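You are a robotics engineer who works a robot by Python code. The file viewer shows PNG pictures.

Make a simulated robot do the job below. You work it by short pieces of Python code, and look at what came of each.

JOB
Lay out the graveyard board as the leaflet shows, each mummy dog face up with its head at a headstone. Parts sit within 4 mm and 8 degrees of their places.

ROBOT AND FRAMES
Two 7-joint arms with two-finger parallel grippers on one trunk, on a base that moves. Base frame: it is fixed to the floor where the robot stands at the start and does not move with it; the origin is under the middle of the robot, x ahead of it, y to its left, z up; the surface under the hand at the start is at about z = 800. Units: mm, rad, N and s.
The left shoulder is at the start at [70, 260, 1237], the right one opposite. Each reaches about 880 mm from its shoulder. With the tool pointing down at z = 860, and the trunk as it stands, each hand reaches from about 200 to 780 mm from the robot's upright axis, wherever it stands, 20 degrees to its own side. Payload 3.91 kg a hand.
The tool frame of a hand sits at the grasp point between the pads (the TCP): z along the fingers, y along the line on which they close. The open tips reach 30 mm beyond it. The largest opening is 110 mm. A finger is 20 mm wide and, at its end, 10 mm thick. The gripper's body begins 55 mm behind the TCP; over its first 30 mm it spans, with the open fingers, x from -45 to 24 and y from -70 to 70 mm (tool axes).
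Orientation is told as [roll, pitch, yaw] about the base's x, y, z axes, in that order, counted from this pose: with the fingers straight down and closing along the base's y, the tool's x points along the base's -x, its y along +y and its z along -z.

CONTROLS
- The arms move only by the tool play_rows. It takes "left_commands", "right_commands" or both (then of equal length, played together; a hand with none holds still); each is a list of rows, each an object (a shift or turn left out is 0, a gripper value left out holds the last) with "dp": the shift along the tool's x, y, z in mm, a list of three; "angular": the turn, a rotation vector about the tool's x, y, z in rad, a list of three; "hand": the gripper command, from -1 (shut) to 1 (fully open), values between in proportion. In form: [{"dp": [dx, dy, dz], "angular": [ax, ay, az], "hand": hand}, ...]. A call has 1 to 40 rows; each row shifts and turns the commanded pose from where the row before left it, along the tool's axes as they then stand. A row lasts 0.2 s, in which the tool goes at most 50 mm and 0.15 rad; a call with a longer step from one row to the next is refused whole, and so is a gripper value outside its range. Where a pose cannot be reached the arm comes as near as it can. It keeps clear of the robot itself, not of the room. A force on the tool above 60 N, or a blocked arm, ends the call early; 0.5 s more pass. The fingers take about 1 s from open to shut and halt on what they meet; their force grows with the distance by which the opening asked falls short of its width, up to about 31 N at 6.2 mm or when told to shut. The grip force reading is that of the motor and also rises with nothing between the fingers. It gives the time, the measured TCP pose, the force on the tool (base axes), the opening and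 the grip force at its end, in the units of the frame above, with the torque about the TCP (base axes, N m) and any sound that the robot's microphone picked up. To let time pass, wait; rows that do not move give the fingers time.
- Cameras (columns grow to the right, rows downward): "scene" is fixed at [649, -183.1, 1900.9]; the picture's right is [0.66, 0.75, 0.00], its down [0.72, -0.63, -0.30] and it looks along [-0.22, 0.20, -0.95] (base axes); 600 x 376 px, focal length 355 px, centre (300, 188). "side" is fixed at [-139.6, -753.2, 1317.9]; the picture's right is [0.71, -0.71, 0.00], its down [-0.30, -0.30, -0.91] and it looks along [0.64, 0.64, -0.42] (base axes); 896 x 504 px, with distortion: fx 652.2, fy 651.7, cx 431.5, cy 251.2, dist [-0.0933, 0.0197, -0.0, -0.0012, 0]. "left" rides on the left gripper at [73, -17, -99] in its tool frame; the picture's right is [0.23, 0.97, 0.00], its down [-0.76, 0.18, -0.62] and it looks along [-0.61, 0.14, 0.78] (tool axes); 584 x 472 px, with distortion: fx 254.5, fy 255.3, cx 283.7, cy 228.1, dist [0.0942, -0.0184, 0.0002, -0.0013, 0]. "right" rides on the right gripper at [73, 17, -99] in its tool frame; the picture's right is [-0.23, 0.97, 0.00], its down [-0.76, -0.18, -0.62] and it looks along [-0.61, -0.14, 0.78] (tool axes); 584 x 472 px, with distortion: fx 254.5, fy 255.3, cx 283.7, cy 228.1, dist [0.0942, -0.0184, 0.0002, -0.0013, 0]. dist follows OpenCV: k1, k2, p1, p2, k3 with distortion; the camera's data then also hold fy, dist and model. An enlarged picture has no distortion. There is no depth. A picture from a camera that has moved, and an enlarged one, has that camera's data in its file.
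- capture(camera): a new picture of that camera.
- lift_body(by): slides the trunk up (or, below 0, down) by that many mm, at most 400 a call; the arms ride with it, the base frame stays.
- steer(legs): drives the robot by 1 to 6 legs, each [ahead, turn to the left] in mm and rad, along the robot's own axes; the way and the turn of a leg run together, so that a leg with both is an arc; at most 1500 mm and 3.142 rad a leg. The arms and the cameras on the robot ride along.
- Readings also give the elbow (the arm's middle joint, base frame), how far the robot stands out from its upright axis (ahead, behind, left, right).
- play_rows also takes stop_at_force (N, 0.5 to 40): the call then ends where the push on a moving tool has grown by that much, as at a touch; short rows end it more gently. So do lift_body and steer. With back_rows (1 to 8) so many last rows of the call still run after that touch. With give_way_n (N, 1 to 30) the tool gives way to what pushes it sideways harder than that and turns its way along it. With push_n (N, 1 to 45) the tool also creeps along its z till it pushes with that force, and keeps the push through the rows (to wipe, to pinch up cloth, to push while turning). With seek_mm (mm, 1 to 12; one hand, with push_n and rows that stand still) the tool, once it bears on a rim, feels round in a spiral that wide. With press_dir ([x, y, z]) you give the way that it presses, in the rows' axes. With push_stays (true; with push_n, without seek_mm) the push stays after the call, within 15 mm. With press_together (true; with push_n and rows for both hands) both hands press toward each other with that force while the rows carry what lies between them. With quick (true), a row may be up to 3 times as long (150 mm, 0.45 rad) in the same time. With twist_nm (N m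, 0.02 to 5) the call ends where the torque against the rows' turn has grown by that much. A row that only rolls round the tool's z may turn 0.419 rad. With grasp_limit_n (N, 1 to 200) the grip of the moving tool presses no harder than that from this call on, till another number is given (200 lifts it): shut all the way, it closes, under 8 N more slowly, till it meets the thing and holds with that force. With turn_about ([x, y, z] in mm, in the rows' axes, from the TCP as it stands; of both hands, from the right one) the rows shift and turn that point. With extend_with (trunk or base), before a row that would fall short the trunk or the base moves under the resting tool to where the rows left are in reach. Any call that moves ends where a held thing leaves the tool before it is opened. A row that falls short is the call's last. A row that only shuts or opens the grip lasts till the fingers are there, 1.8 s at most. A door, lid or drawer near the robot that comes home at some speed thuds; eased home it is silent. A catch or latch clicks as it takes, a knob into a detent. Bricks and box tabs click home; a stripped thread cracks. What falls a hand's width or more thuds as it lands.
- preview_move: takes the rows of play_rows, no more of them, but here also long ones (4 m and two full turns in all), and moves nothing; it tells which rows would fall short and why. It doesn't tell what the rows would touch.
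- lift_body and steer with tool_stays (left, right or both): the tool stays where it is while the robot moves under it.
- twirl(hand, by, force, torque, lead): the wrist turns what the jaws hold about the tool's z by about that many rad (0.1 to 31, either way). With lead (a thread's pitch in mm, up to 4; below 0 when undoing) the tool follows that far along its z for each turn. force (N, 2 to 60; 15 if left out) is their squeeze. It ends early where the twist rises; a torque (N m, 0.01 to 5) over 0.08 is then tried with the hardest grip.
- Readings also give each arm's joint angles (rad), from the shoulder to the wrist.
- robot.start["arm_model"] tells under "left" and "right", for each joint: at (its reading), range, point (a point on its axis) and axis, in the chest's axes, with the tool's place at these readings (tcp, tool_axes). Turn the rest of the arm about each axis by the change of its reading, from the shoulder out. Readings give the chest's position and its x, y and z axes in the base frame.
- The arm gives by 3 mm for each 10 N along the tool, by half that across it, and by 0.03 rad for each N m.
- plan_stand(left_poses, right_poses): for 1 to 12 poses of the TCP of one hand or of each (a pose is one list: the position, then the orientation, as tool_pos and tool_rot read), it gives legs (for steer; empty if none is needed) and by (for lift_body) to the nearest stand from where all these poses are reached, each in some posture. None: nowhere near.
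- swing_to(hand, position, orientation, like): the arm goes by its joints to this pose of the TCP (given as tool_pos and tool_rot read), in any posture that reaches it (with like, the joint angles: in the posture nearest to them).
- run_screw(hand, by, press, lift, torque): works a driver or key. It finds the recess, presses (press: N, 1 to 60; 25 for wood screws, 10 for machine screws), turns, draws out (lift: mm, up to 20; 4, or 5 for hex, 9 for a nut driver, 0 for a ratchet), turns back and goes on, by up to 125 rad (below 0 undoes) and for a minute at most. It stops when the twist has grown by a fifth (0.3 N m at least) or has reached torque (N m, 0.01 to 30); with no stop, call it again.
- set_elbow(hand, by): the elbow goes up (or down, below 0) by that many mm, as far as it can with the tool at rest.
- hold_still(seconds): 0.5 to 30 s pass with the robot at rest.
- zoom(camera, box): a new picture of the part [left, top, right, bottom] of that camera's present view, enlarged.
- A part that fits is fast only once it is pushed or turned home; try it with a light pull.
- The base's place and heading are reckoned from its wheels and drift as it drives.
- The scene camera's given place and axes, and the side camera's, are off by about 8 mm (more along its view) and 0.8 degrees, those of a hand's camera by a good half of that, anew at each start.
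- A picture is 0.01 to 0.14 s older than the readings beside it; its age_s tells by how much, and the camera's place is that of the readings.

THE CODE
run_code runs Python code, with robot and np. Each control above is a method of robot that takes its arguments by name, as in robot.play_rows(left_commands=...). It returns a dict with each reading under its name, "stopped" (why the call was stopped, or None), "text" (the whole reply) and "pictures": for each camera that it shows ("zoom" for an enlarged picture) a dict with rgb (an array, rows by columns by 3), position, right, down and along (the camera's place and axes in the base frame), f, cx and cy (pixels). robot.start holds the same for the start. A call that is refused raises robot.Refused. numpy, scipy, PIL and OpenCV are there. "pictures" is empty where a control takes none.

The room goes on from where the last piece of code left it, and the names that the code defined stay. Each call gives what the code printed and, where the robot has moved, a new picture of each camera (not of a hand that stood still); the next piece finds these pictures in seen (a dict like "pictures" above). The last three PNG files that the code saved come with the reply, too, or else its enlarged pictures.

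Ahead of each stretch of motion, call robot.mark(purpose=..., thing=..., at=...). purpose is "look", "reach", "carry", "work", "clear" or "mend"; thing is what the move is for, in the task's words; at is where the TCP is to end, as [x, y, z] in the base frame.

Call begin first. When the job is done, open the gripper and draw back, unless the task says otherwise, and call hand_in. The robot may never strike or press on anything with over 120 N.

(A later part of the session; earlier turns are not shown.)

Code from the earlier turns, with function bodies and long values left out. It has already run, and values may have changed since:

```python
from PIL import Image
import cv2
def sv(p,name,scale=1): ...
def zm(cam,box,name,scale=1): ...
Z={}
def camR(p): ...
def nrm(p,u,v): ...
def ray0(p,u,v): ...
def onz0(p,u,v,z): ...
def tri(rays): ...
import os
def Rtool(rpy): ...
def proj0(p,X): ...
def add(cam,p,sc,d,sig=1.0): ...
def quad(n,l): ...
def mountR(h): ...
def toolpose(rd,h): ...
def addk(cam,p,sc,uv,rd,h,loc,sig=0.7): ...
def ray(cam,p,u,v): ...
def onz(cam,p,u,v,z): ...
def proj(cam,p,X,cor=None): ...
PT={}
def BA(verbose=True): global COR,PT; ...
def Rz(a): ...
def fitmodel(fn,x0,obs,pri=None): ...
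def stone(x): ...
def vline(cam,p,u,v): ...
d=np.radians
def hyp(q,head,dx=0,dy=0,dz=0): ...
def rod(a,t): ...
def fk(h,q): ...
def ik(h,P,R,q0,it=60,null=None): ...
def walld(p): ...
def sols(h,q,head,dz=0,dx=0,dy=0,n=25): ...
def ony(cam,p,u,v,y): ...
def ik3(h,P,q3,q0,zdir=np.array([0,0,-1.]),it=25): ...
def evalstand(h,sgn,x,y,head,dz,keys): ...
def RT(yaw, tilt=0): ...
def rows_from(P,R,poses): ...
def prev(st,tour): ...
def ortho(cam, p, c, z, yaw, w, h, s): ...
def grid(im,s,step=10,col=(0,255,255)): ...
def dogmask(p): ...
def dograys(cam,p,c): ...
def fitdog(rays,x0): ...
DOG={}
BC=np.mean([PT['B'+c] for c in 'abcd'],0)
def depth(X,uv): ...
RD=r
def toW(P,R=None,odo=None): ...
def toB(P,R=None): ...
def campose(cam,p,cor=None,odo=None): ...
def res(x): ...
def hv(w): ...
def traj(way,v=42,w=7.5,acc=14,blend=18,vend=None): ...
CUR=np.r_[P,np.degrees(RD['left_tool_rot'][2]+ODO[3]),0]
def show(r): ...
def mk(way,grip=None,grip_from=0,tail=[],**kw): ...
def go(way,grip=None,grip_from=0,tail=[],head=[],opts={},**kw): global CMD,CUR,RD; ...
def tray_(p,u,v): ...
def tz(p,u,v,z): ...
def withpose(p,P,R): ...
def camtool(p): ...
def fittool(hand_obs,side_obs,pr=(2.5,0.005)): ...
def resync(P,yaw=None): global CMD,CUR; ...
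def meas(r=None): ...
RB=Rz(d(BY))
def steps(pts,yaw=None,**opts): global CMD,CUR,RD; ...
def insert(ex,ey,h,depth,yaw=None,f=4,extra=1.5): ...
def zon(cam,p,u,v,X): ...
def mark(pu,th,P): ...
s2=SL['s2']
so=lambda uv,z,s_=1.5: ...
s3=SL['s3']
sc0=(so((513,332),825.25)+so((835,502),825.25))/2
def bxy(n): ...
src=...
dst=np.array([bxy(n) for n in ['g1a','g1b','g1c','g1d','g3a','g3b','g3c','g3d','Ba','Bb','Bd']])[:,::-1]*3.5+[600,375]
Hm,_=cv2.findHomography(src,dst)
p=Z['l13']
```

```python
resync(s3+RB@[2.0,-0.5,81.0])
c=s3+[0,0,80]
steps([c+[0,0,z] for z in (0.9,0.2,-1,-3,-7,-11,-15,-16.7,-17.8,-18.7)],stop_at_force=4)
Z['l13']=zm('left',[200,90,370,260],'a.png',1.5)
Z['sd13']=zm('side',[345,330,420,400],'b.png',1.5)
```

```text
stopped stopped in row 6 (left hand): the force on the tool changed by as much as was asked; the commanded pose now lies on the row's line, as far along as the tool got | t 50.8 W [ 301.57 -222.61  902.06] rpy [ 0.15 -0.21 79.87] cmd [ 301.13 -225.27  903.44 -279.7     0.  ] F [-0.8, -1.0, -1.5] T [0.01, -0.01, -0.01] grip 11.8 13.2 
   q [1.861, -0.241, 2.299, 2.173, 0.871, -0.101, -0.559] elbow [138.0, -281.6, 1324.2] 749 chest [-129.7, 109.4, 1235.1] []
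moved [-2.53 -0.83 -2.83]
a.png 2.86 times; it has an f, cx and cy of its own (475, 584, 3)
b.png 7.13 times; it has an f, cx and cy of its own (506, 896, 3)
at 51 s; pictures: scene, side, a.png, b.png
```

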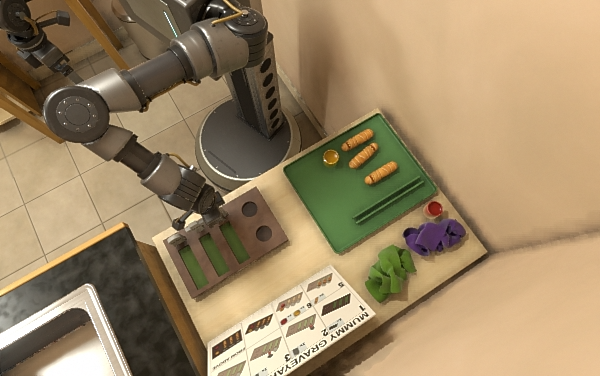

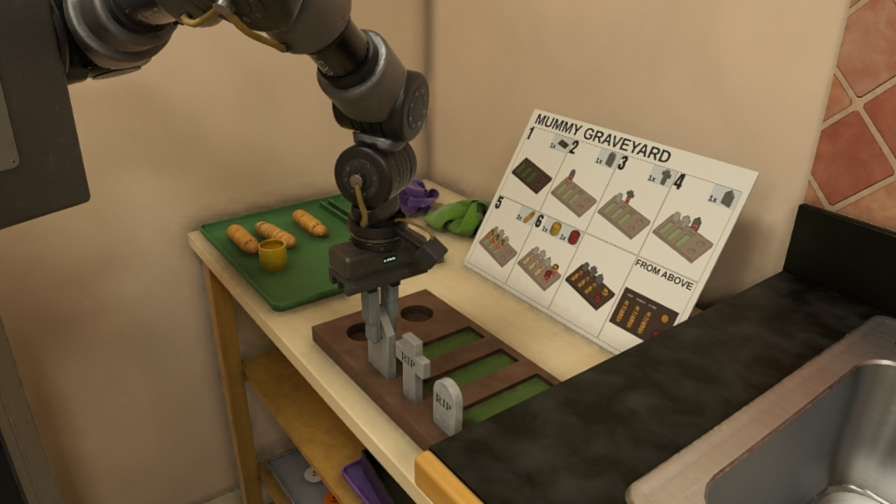

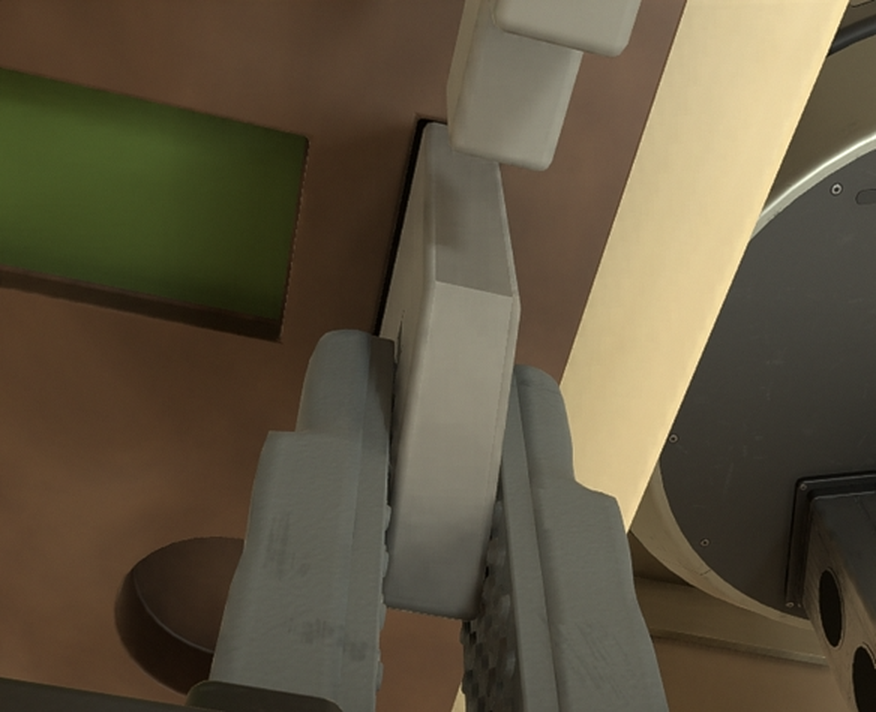

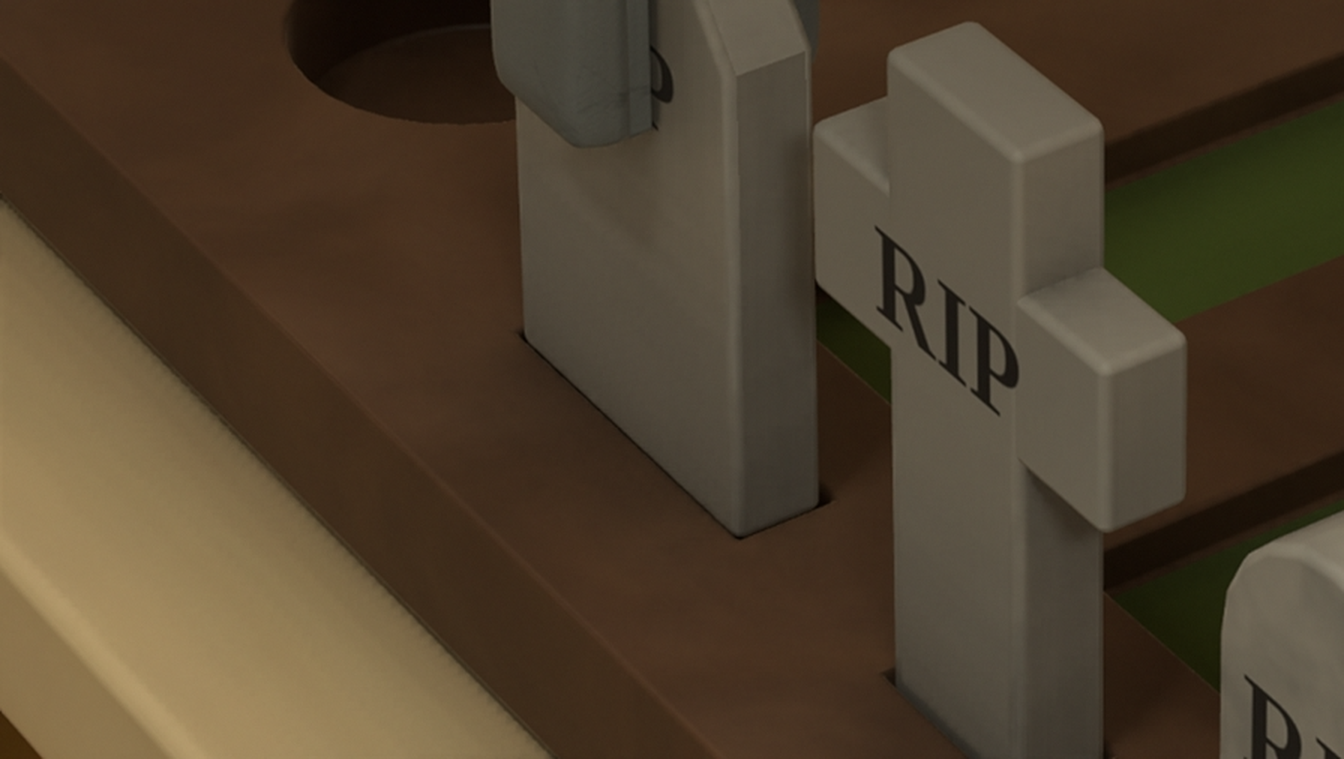

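```python
p=Z['l13'];q=Z['sd13']
for h in (-1,-0.5,0,0.5,1):
    g=tz(p,311/1.5,138/1.5,80+h);gg=RB.T@(PT['g3a']-s3);g=g-[-gg[1]-0.2,-gg[0]+0.5,0]
    g2=tz(p,281/1.5,343/1.5,80+h);gg=RB.T@(PT['g3b']-s3);g2=g2-[-gg[1]-0.2,-gg[0]+0.5,0]
    b=RB.T@((so((524,340),825.25+h)+so((819,506),825.25+h))/2-sc0)
    print(h,'hand',g[[1,0]],g2[[1,0]],'side',b[:2])
def zb(cam,box,name,sc=1.5,g=1.8):
    p=robot.zoom(camera=cam,box=box)['pictures']['zoom'];im=Image.fromarray(np.clip(255*(p['rgb']/255.)**(1/g),0,255).astype(np.uint8));im.resize((int(im.width*sc),int(im.height*sc)),Image.LANCZOS).save(name);return p
zb('side',[364,355,402,383],'a.png');zb('left',[268,108,312,152],'b.png');zb('scene',[208,205,238,228],'c.png')
```

```text
-1 hand [-0.82 -0.44] [-0.58 -0.67] side [-0.15  0.31]
-0.5 hand [-0.84 -0.6 ] [-0.6  -0.93] side [-0.5 -0.3]
0 hand [-0.86 -0.75] [-0.62 -1.19] side [-0.86 -0.9 ]
0.5 hand [-0.88 -0.91] [-0.64 -1.44] side [-1.21 -1.51]
1 hand [-0.9  -1.06] [-0.66 -1.7 ] side [-1.57 -2.12]
at 51 s; pictures: a.png, b.png, c.png
```

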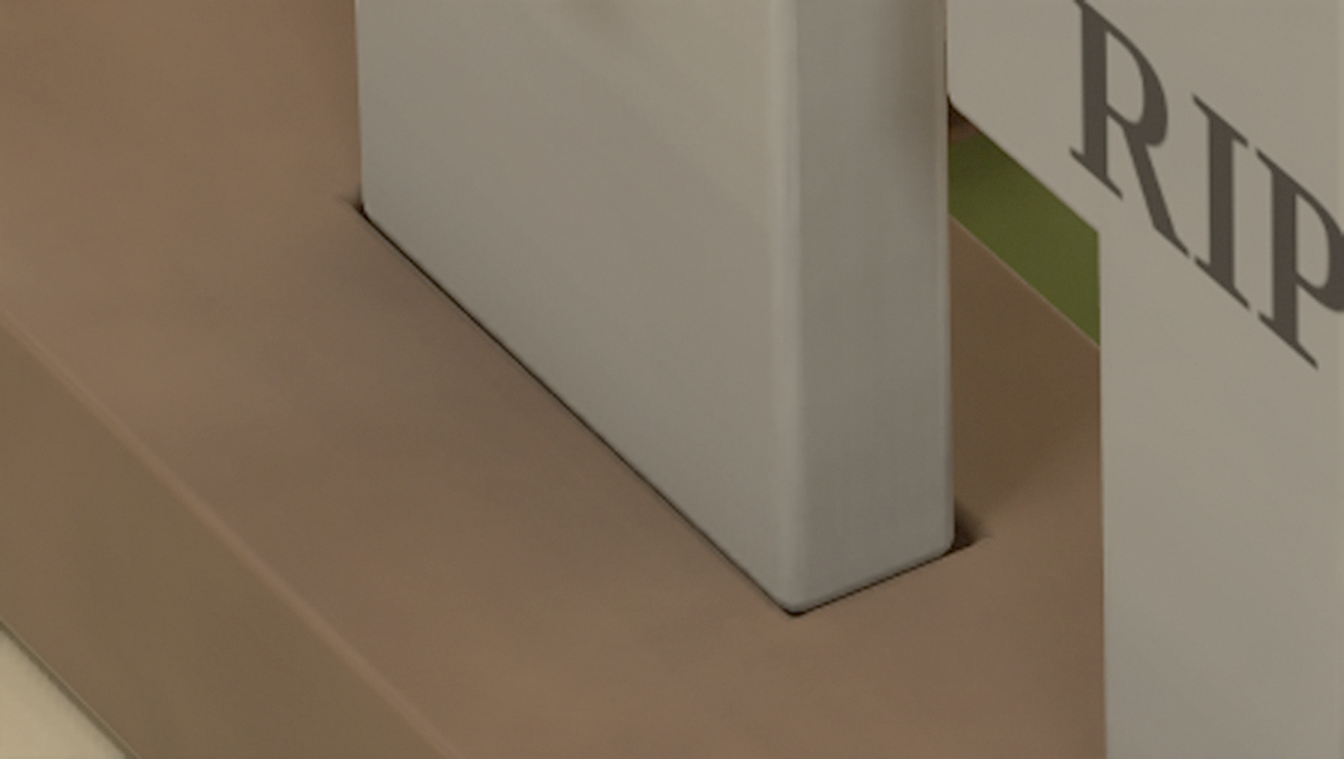

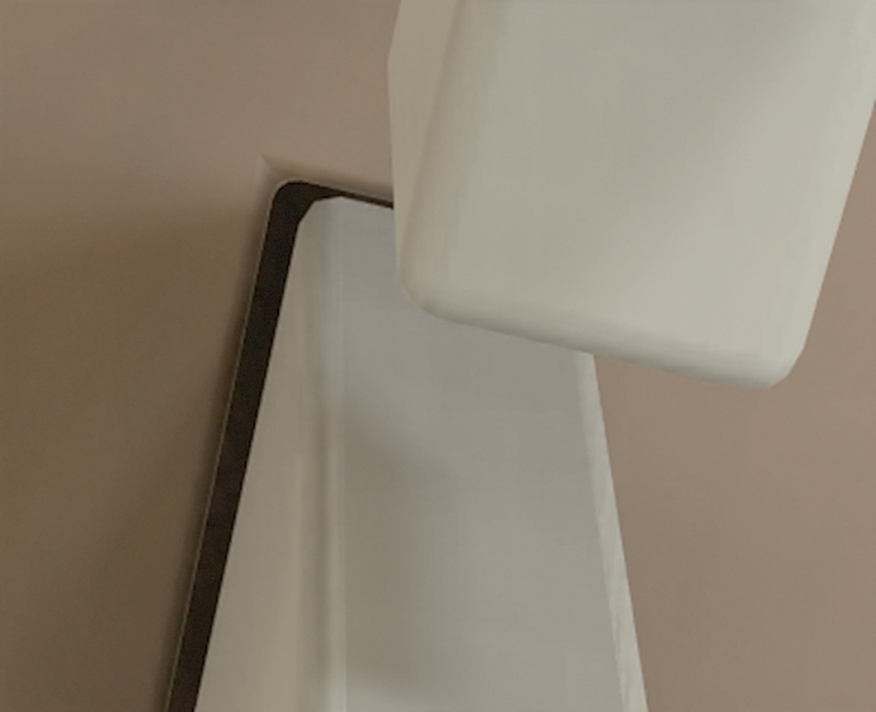

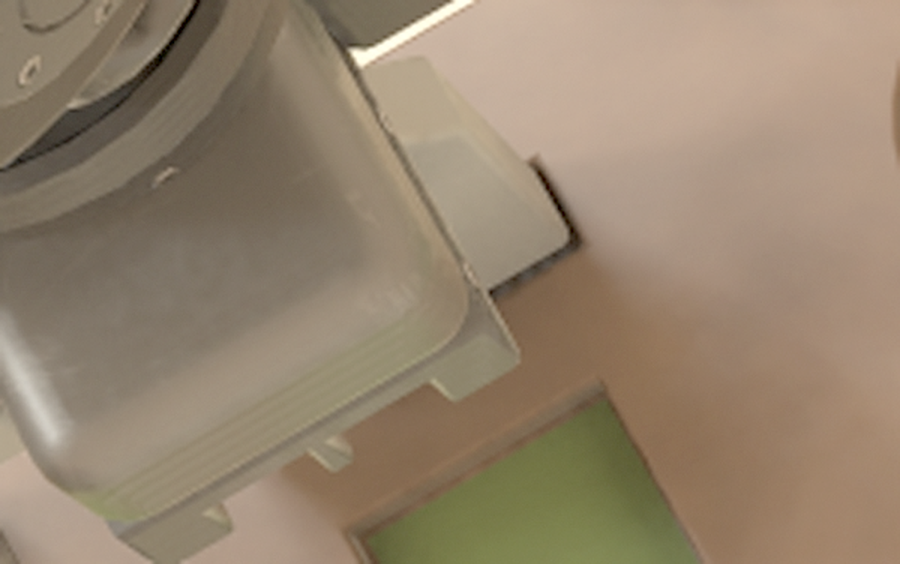

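```python
resync(s3+RB@[-0.65,-0.7,80.0])
steps([c+[0,0,z] for z in (-0.2,-1,-2,-3.3,-5.5,-9,-12.5,-15.3,-16.7,-17.8,-18.7)],stop_at_force=5)
Z['l13']=zm('left',[200,90,370,260],'a.png',1.5)
Z['sd13']=zm('side',[345,330,420,400],'b.png',1.5)
```

```text
stopped stopped in row 11 (left hand): the force on the tool changed by as much as was asked; the commanded pose now lies on the row's line, as far along as the tool got | t 53.7 W [ 302.23 -221.49  886.61] rpy [ 0.19 -0.17 79.93] cmd [ 301.77 -223.52  889.82 -279.7     0.  ] F [0.4, -0.6, 0.2] T [-0.02, 0.01, 0.02] grip 11.8 13.0 
   q [1.819, -0.234, 2.309, 2.152, 0.867, -0.133, -0.546] elbow [141.4, -284.7, 1307.4] 752 chest [-129.6, 109.1, 1235.1] []
moved [  0.46   1.21 -15.45]
a.png 2.86 times; it has an f, cx and cy of its own (475, 584, 3)
b.png 7.13 times; it has an f, cx and cy of its own (506, 896, 3)
at 54 s; pictures: scene, left, side, a.png, b.png
```

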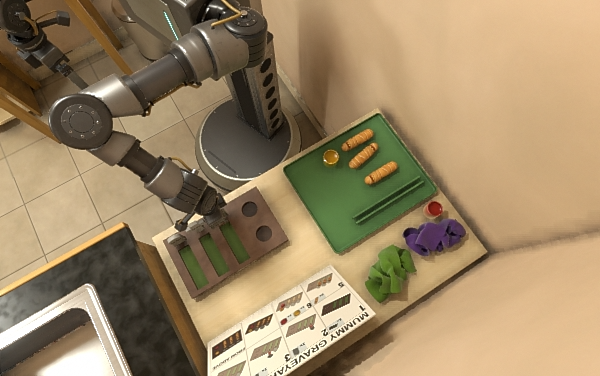

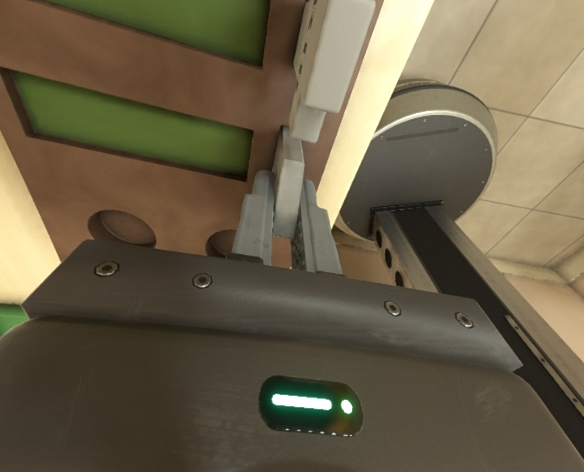

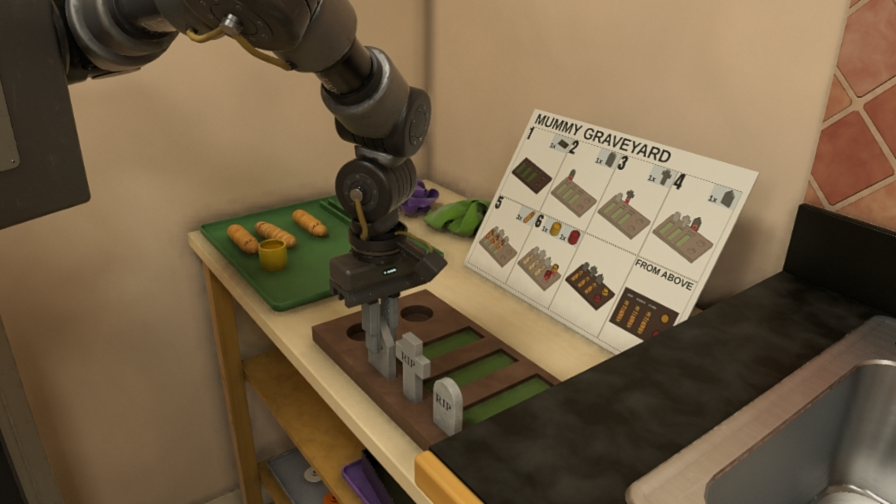

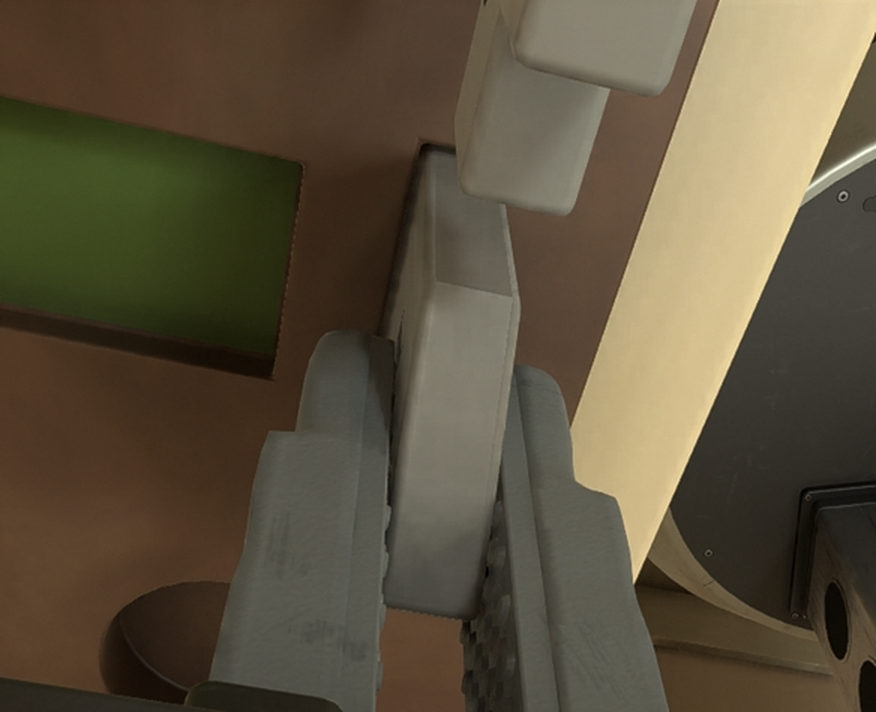

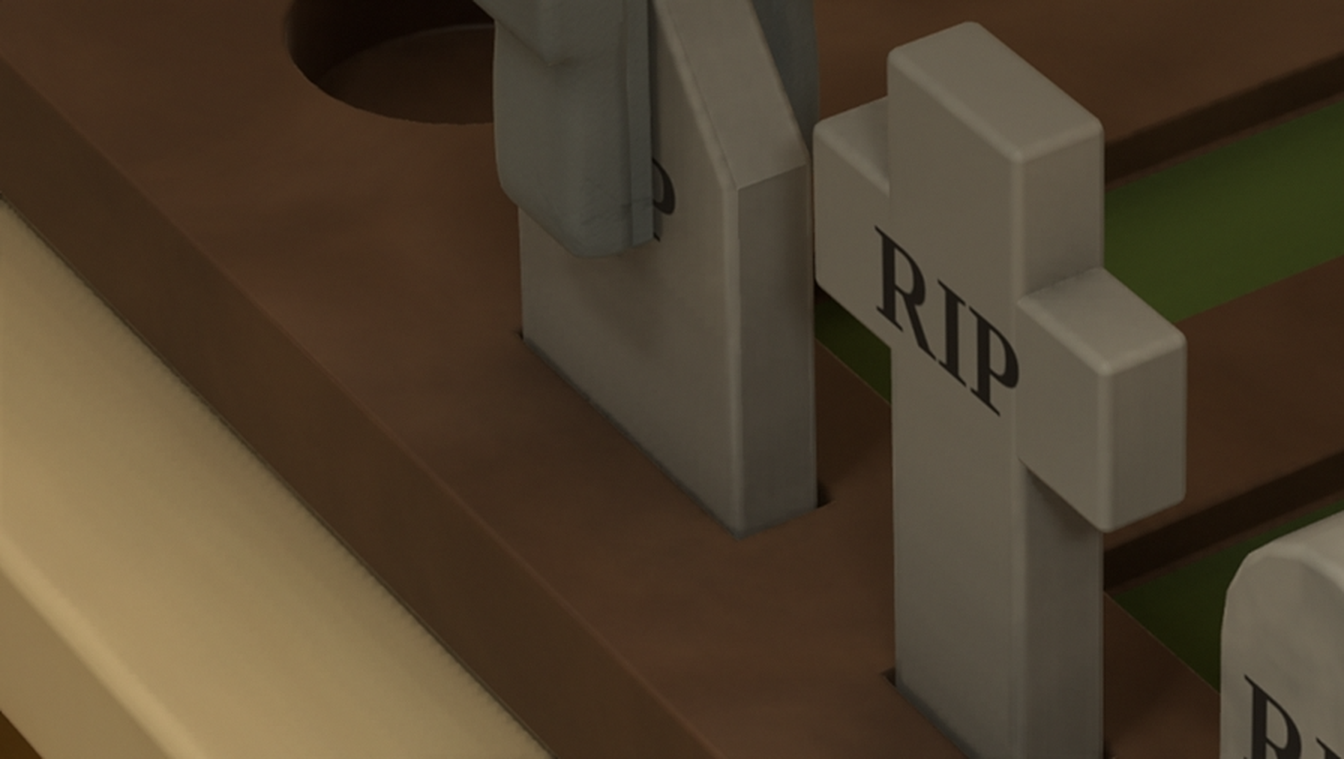

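```python
resync([s3[0],s3[1],889.0],-280.0)
x,y=CUR[:2]
mark('clear','pointed headstone',[x,y,942])
go([[x,y,942,CUR[3]]],head=[{'hand':hv(46)}])
D=DOG['C'];yw=D[3]-360
mark('reach','mummy dog',[D[0],D[1],843.5])
go([[420,-80,950,yw],[D[0],D[1],915,yw],[D[0],D[1],880,yw]],blend=12)
Z['l14']=zm('left',[170,30,400,260],'a.png',2)
Z['sd14']=zm('side',[270,170,350,250],'b.png',1.5)
Z['sd14b']=zm('side',[355,315,480,440],'c.png',1.5)
```

```text
6 rows
stopped None | t 55.7 W [ 303.34 -219.87  940.16] rpy [ 0.14 -0.14 79.86] cmd [ 301.88 -224.05  942.   -280.      0.  ] F [-0.5, -0.4, -0.6] T [0.03, -0.02, -0.01] grip 45.9 0.0 
   q [1.944, -0.26, 2.246, 2.227, 0.904, -0.03, -0.602] elbow [132.1, -274.2, 1352.5] 743 chest [-129.5, 109.0, 1235.1] []
18 rows
stopped None | t 59.6 W [526.63 255.53 879.4 ] rpy [ 0.37 -0.03 80.37] cmd [ 527.7   252.94  880.   -279.83    0.  ] F [-0.9, 0.1, -0.2] T [-0.01, -0.02, 0.01] grip 45.9 0.2 
   q [1.977, 1.23, 1.73, 1.854, 1.011, -0.012, -1.833] elbow [515.1, 65.0, 1271.9] 344 chest [-129.2, 109.2, 1235.6] []
a.png 2.15 times; it has an f, cx and cy of its own (475, 584, 3)
b.png 6.27 times; it has an f, cx and cy of its own (506, 896, 3)
c.png 3.99 times; it has an f, cx and cy of its own (506, 896, 3)
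at 60 s; pictures: scene, left, side, a.png, b.png, c.png
```

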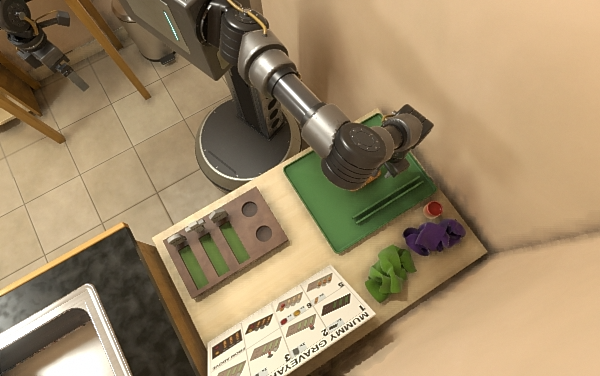

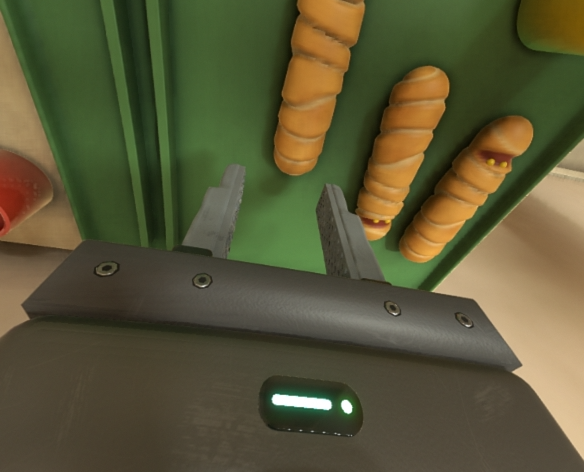

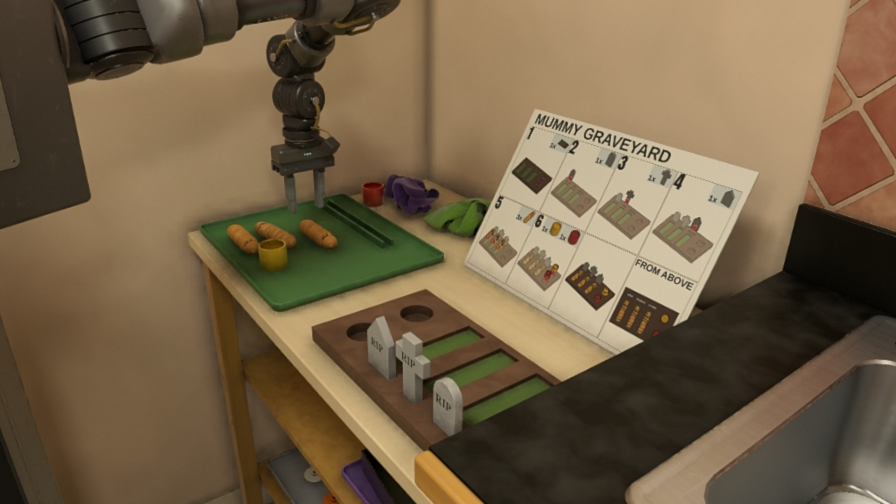

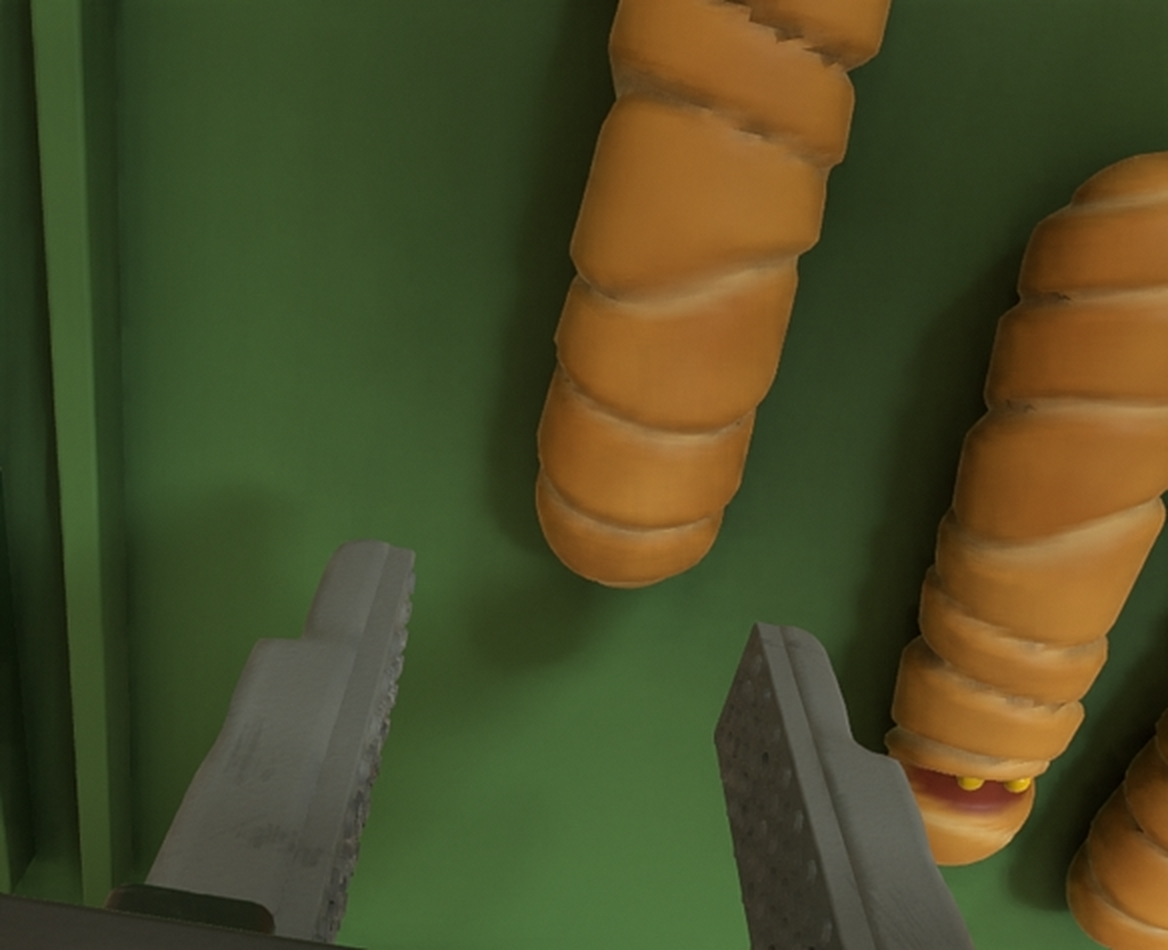

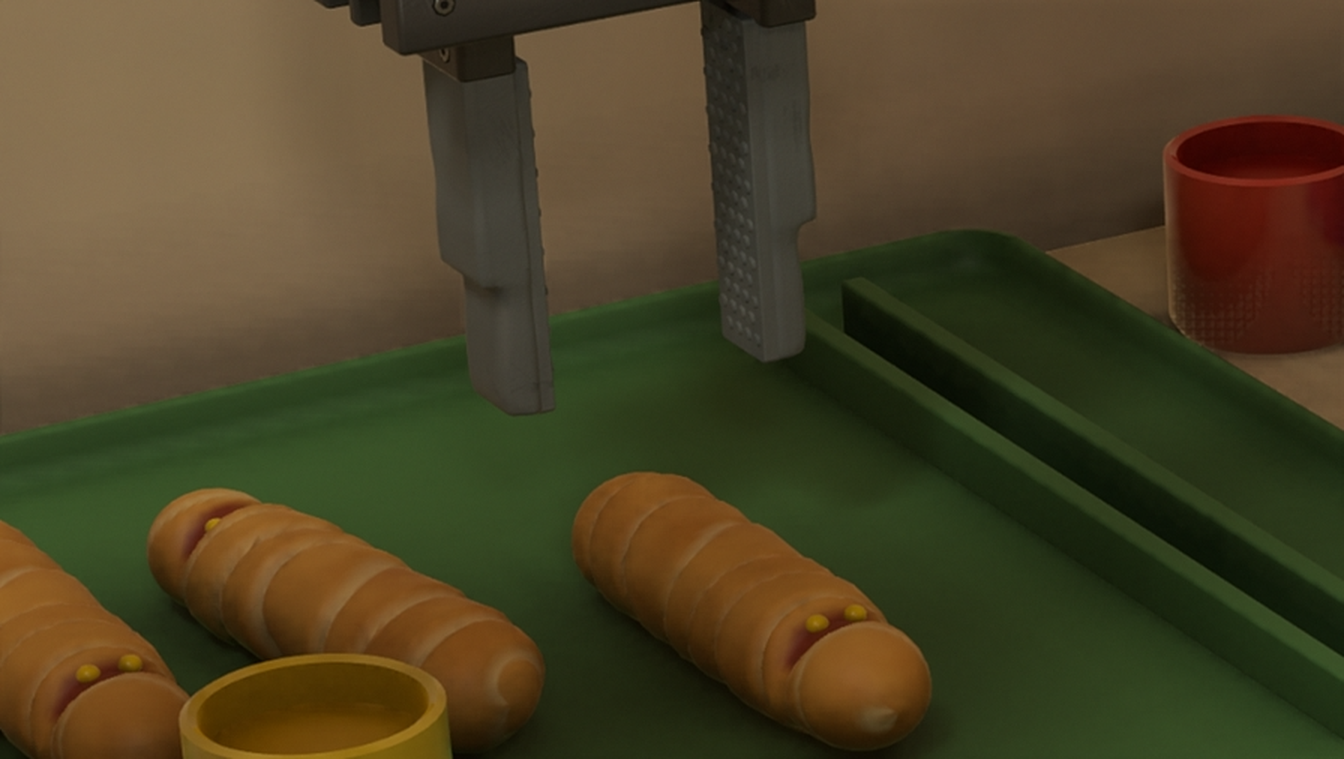

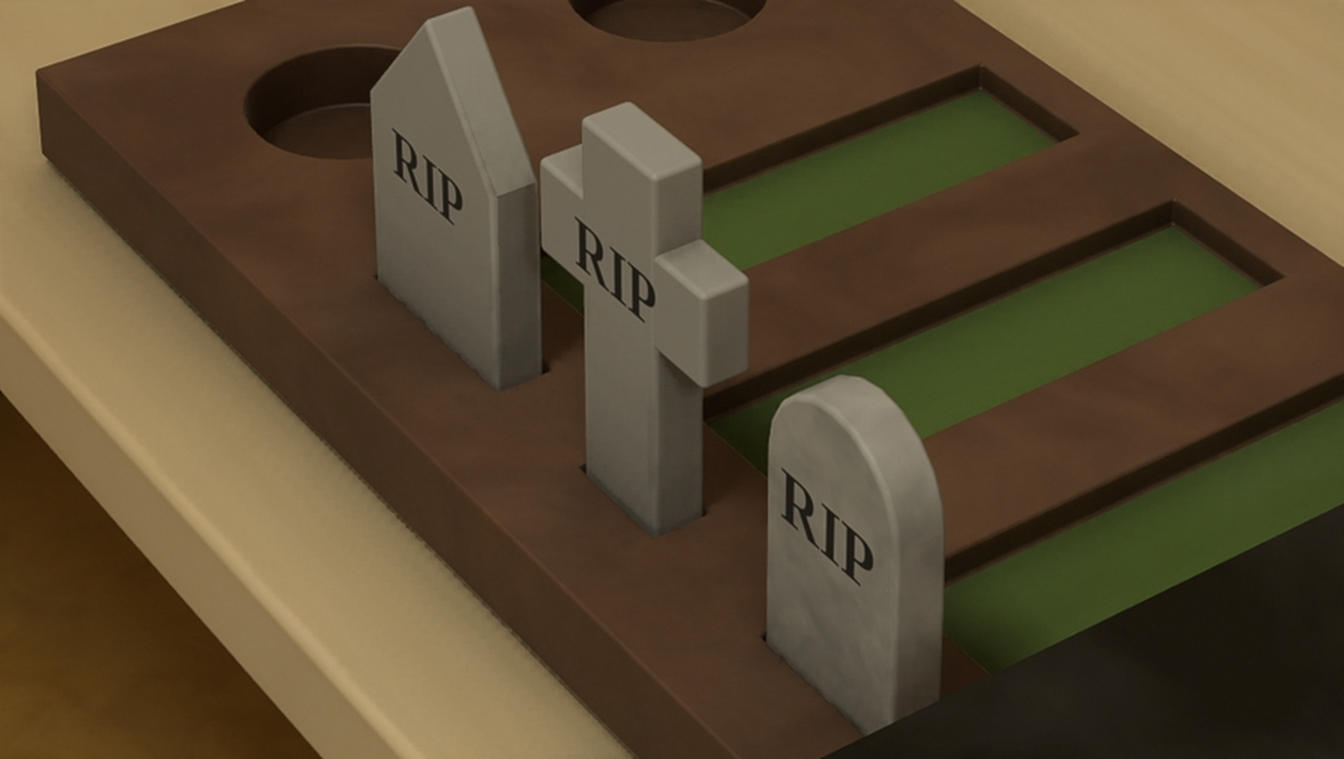

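```python
print(RD['text'][-300:])
p=Z['l14'];q=Z['sd14']
Z['l14b']=zm('left',[250,0,560,280],'a.png',2)
Pf,Rf=fittool([(p,2,(969,781),PT['eB2']),(p,2,(1018,783),PT['eB1'])],[('side',q,1.5,(723,336),(-10,-23.4,30)),('side',q,1.5,(764,363),(10,-23.4,30)),('side',q,1.5,(555,408),(10,23.4,30))])
def dograys(cam,p,c):
    m=dogmask(p);n,lab=cv2.connectedComponents(m);u,v=proj(cam,p,c)[0].astype(int)
    cs,_=cv2.findContours((lab==lab[v,u]).astype(np.uint8),cv2.RETR_EXTERNAL,cv2.CHAIN_APPROX_NONE);cc=max(cs,key=len)[:,0][::2]+0.5
    h,w=m.shape;cc=cc[(cc[:,0]>2)&(cc[:,1]>2)&(cc[:,0]<w-2)&(cc[:,1]<h-2)]
    return [ray(cam,p,*q) for q in cc]
c=[516,205,819]
x,e=fitdog(dograys('left',withpose(Z['l14b'],Pf,Rf),c)+dograys('side',q,c),c+[80,119,15]);print(x,e)
e1=onz('side',q,817/1.5,623/1.5,828.1);e2=onz('side',q,855/1.5,612/1.5,828.1);print(e1,e2,(e1+e2-PT['eC1']-PT['eC2'])/2, x[:2]-DOG['C'][:2])
print('A eyes',onz('side',q,87/1.5,674/1.5,827.8)-PT['eA1'])
qq=Z['sd14b'];print('tops',zon('side',qq,452/1.5,12/1.5,s3)-897.7,zon('side',qq,642/1.5,137/1.5,s2)-903.9)
q2=zm('side',[270,170,350,250],'b.png',1);print(np.abs(q2['rgb'].astype(float)-q['rgb']).mean())
```

```text
n about the tool's z of: [1.222, -4.887]
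trunk travel left (down, up): [-746.0, 194.0]
robot x, y, heading: [-127.9, 110.1, -1.391]
stands out: [479.0, 284.0, 730.0, 411.0]
chest position: [-129.2, 109.2, 1235.6]
chest axes: [[0.1819, -0.9833, -0.0001], [0.9833, 0.1819, -0.0003], [0.0003, 0.0, 1.0]]
a.png 1.78 times; it has an f, cx and cy of its own (475, 584, 3)
fit-meas [-2.95 -2.18  0.05] [ 0.05  0.25 -0.12] res [0.54 0.23 0.51 0.06 0.18] tool [523.68 253.35 879.45] tool-cmd [-4.02  0.4  -0.55]
[507.88 198.57 820.57  81.28 116.59  14.46] 1.2465041183841197
[499.9  163.35 828.1 ] [508.51 162.48 828.1 ] [-18.86 -54.96   0.02] [-19.82 -54.37]
A eyes [-0.48  0.25  0.03]
tops 4.570006778769539 5.112964968399297
b.png 6.27 times; it has an f, cx and cy of its own (506, 896, 3)
0.7994475519951063
at 60 s; pictures: a.png, b.png
```

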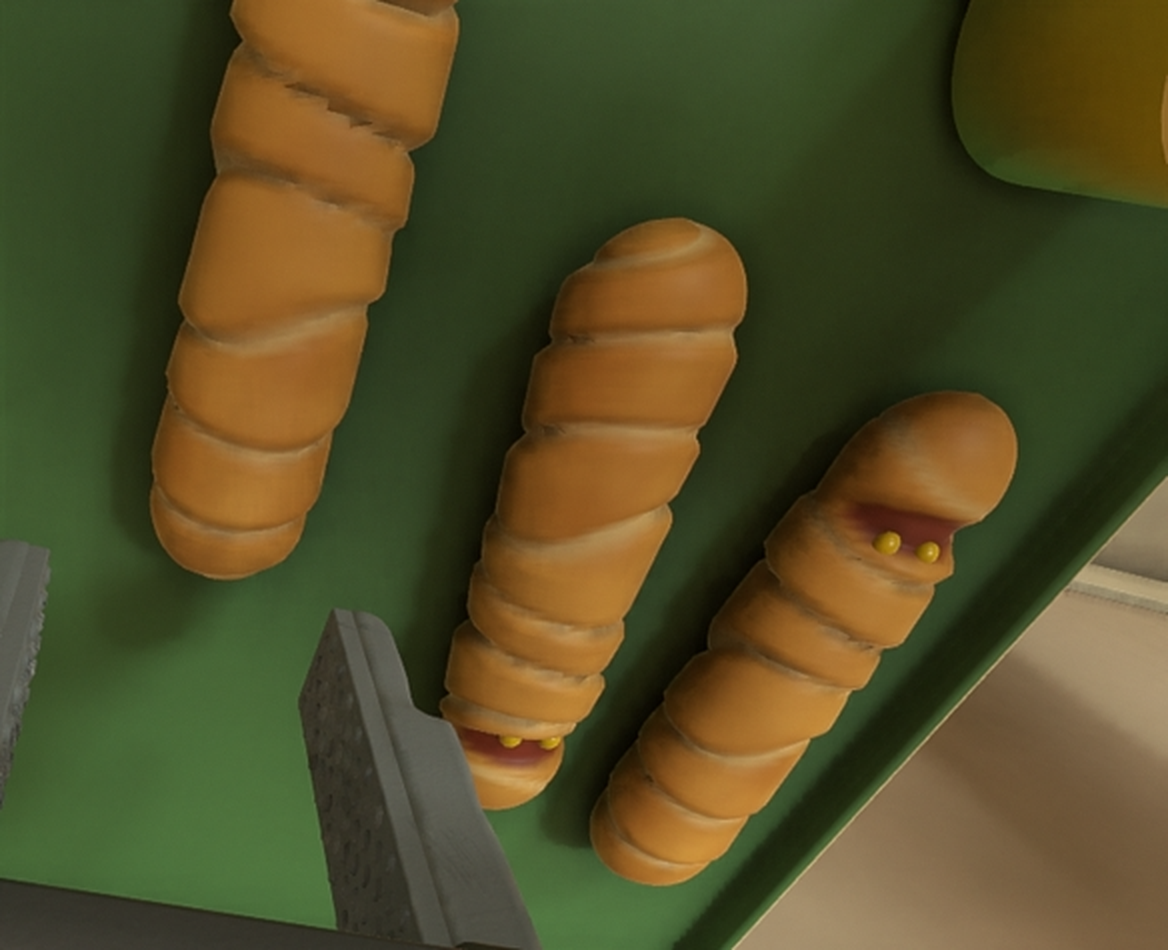

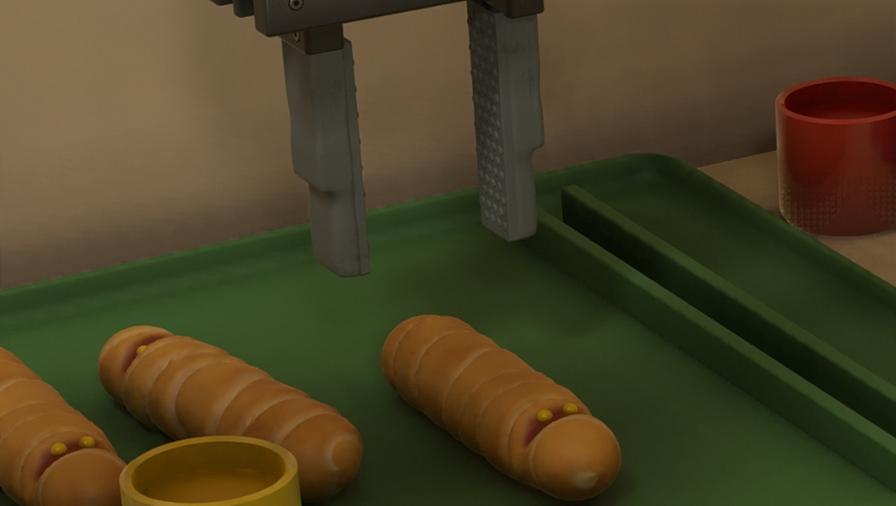

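```python
resync(Pf)
DOG['C'][:2]=[508.6,198.2];D=DOG['C'];yw=80.4-360
mark('reach','mummy dog',[D[0],D[1],843.5])
go([[D[0],D[1],872,yw],[D[0],D[1],843.5,yw]],blend=8,tail=[{'hand':-1}],opts={'grasp_limit_n':9})
Z['l15']=zm('left',[170,20,420,270],'a.png',2)
Z['sd15']=zm('side',[280,185,360,260],'b.png',1.5)
```

```text
7 rows
stopped None | t 62.8 W [512.53 202.24 840.66] rpy [-0.   -0.02 80.34] cmd [ 508.6  198.2  843.5 -279.6    0. ] F [0.2, -0.1, 0.6] T [-0.03, 0.01, -0.01] grip 31.7 7.6 
   q [1.99, 1.182, 1.951, 1.93, 0.794, -0.098, -1.805] elbow [513.7, 43.6, 1274.6] 365 chest [-129.8, 109.6, 1236.5] []
a.png 1.98 times; it has an f, cx and cy of its own (475, 584, 3)
b.png 6.70 times; it has an f, cx and cy of its own (506, 896, 3)
at 63 s; pictures: scene, left, side, a.png, b.png
```

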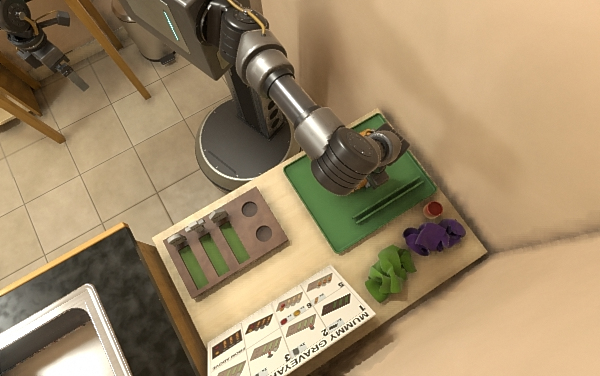

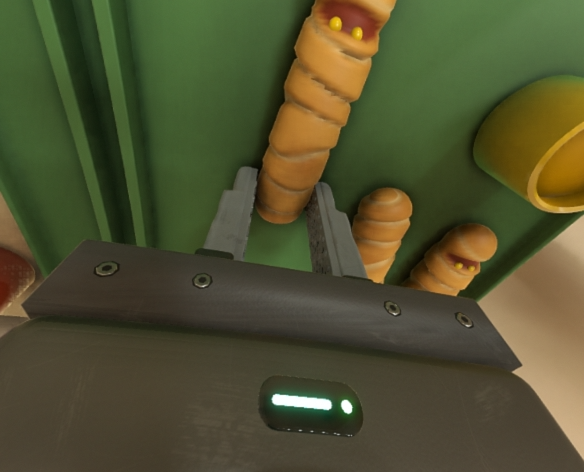

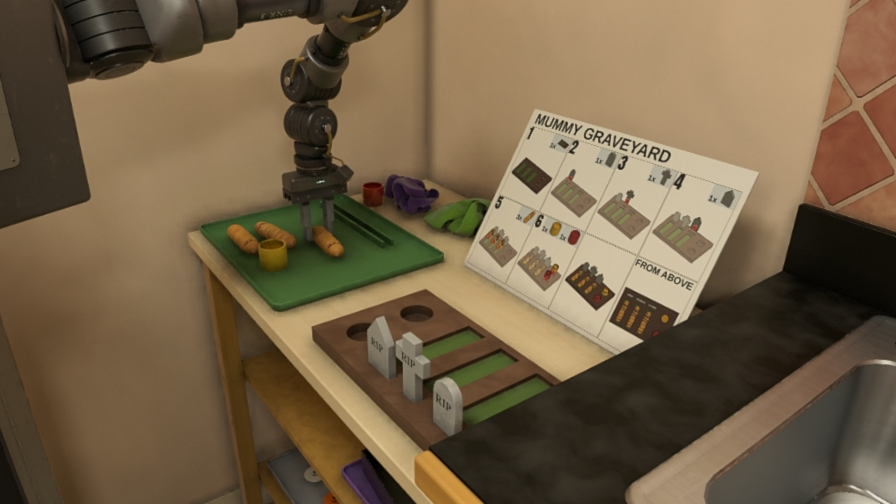

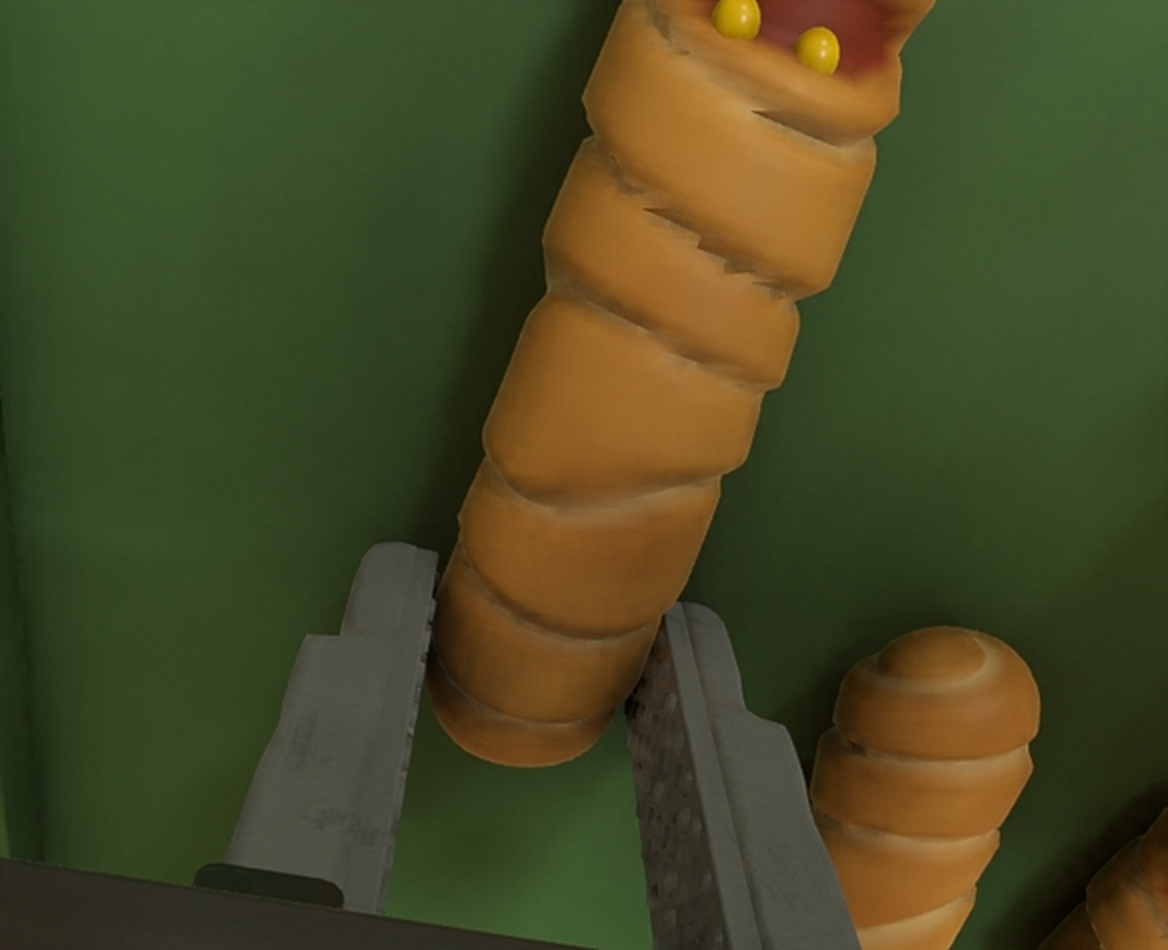

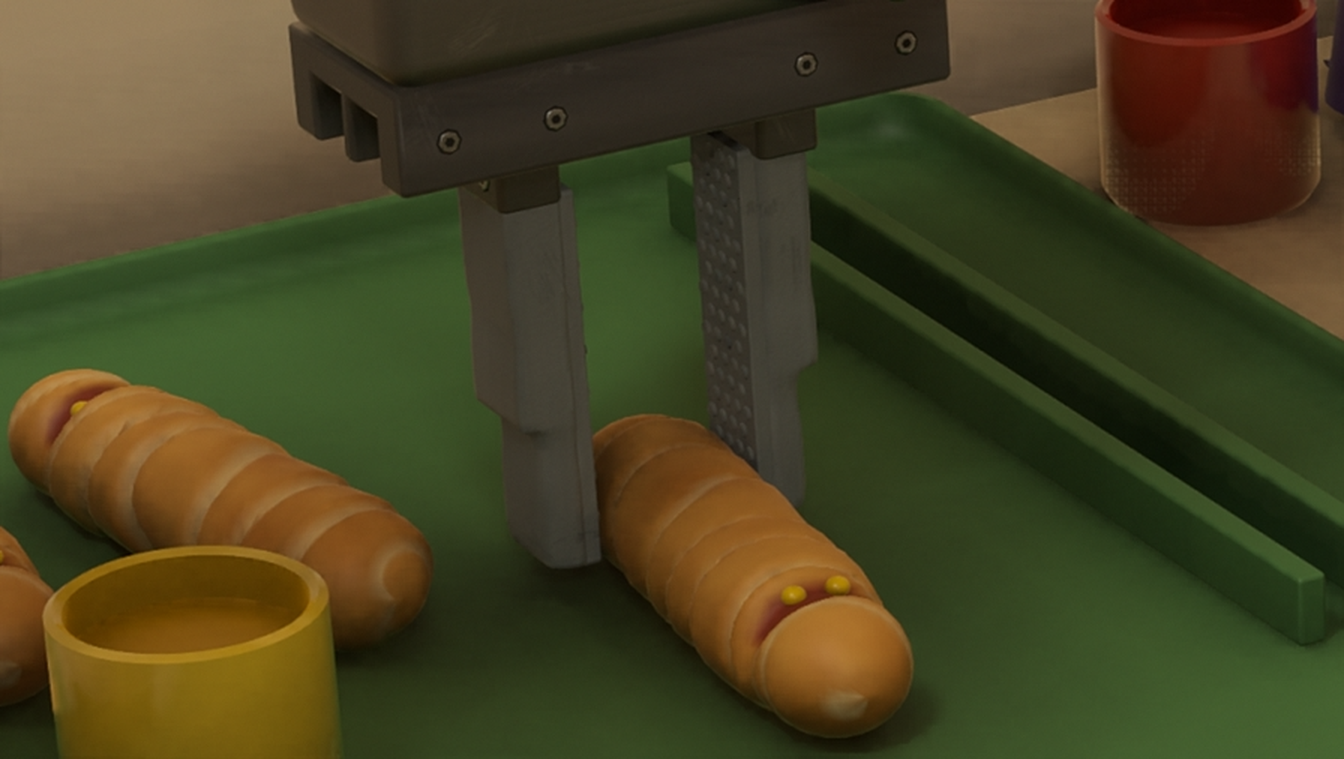

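```python
p=Z['l15'];q=Z['sd15']
e1=onz('side',q,794/1.5,595/1.5,828.1);e2=onz('side',q,837/1.5,585/1.5,828.1);print(e1,e2)
Pf,Rf=fittool([(p,2,(737,16),e2),(p,2,(818,50),e1)],[('side',q,1.5,(602,561),(10,16.3,30))])
c=[505,158,819]
pw=withpose(zm('left',[200,0,450,240],'x.png'),Pf,Rf);os.remove('x.png')
x,e=fitdog(dograys('left',pw,c)+dograys('side',q,c),c+[80,119,15]);print(x,e, Rf.T@(x[:3]-Pf))
print('eyes in tool',Rf.T@((e1+e2)/2-Pf))
for n,hd in (('A',180),('B',0)): print(n,Rz(-d(DOG[n][3]+hd))@((PT['e'+n+'1']+PT['e'+n+'2'])/2-DOG[n][:3]))
```

```text
[486.92 125.29 828.1 ] [495.08 123.38 828.1 ]
fit-meas [-2.79 -3.26  0.98] [0.04 0.05 0.13] res [0.14 0.25 0.33] tool [509.74 198.98 841.65] tool-cmd [ 1.14  0.78 -1.85]
x.png 2.09 times; it has an f, cx and cy of its own (475, 584, 3)
[499.46 158.91 819.09  74.75 111.62  14.75] 1.4251436241745818 [41.24  3.48 22.52]
eyes in tool [76.73  6.11 13.48]
A [35.48  1.5   8.19]
B [35.69  1.31  9.8 ]
at 63 s; pictures: 342_zoom.png
```

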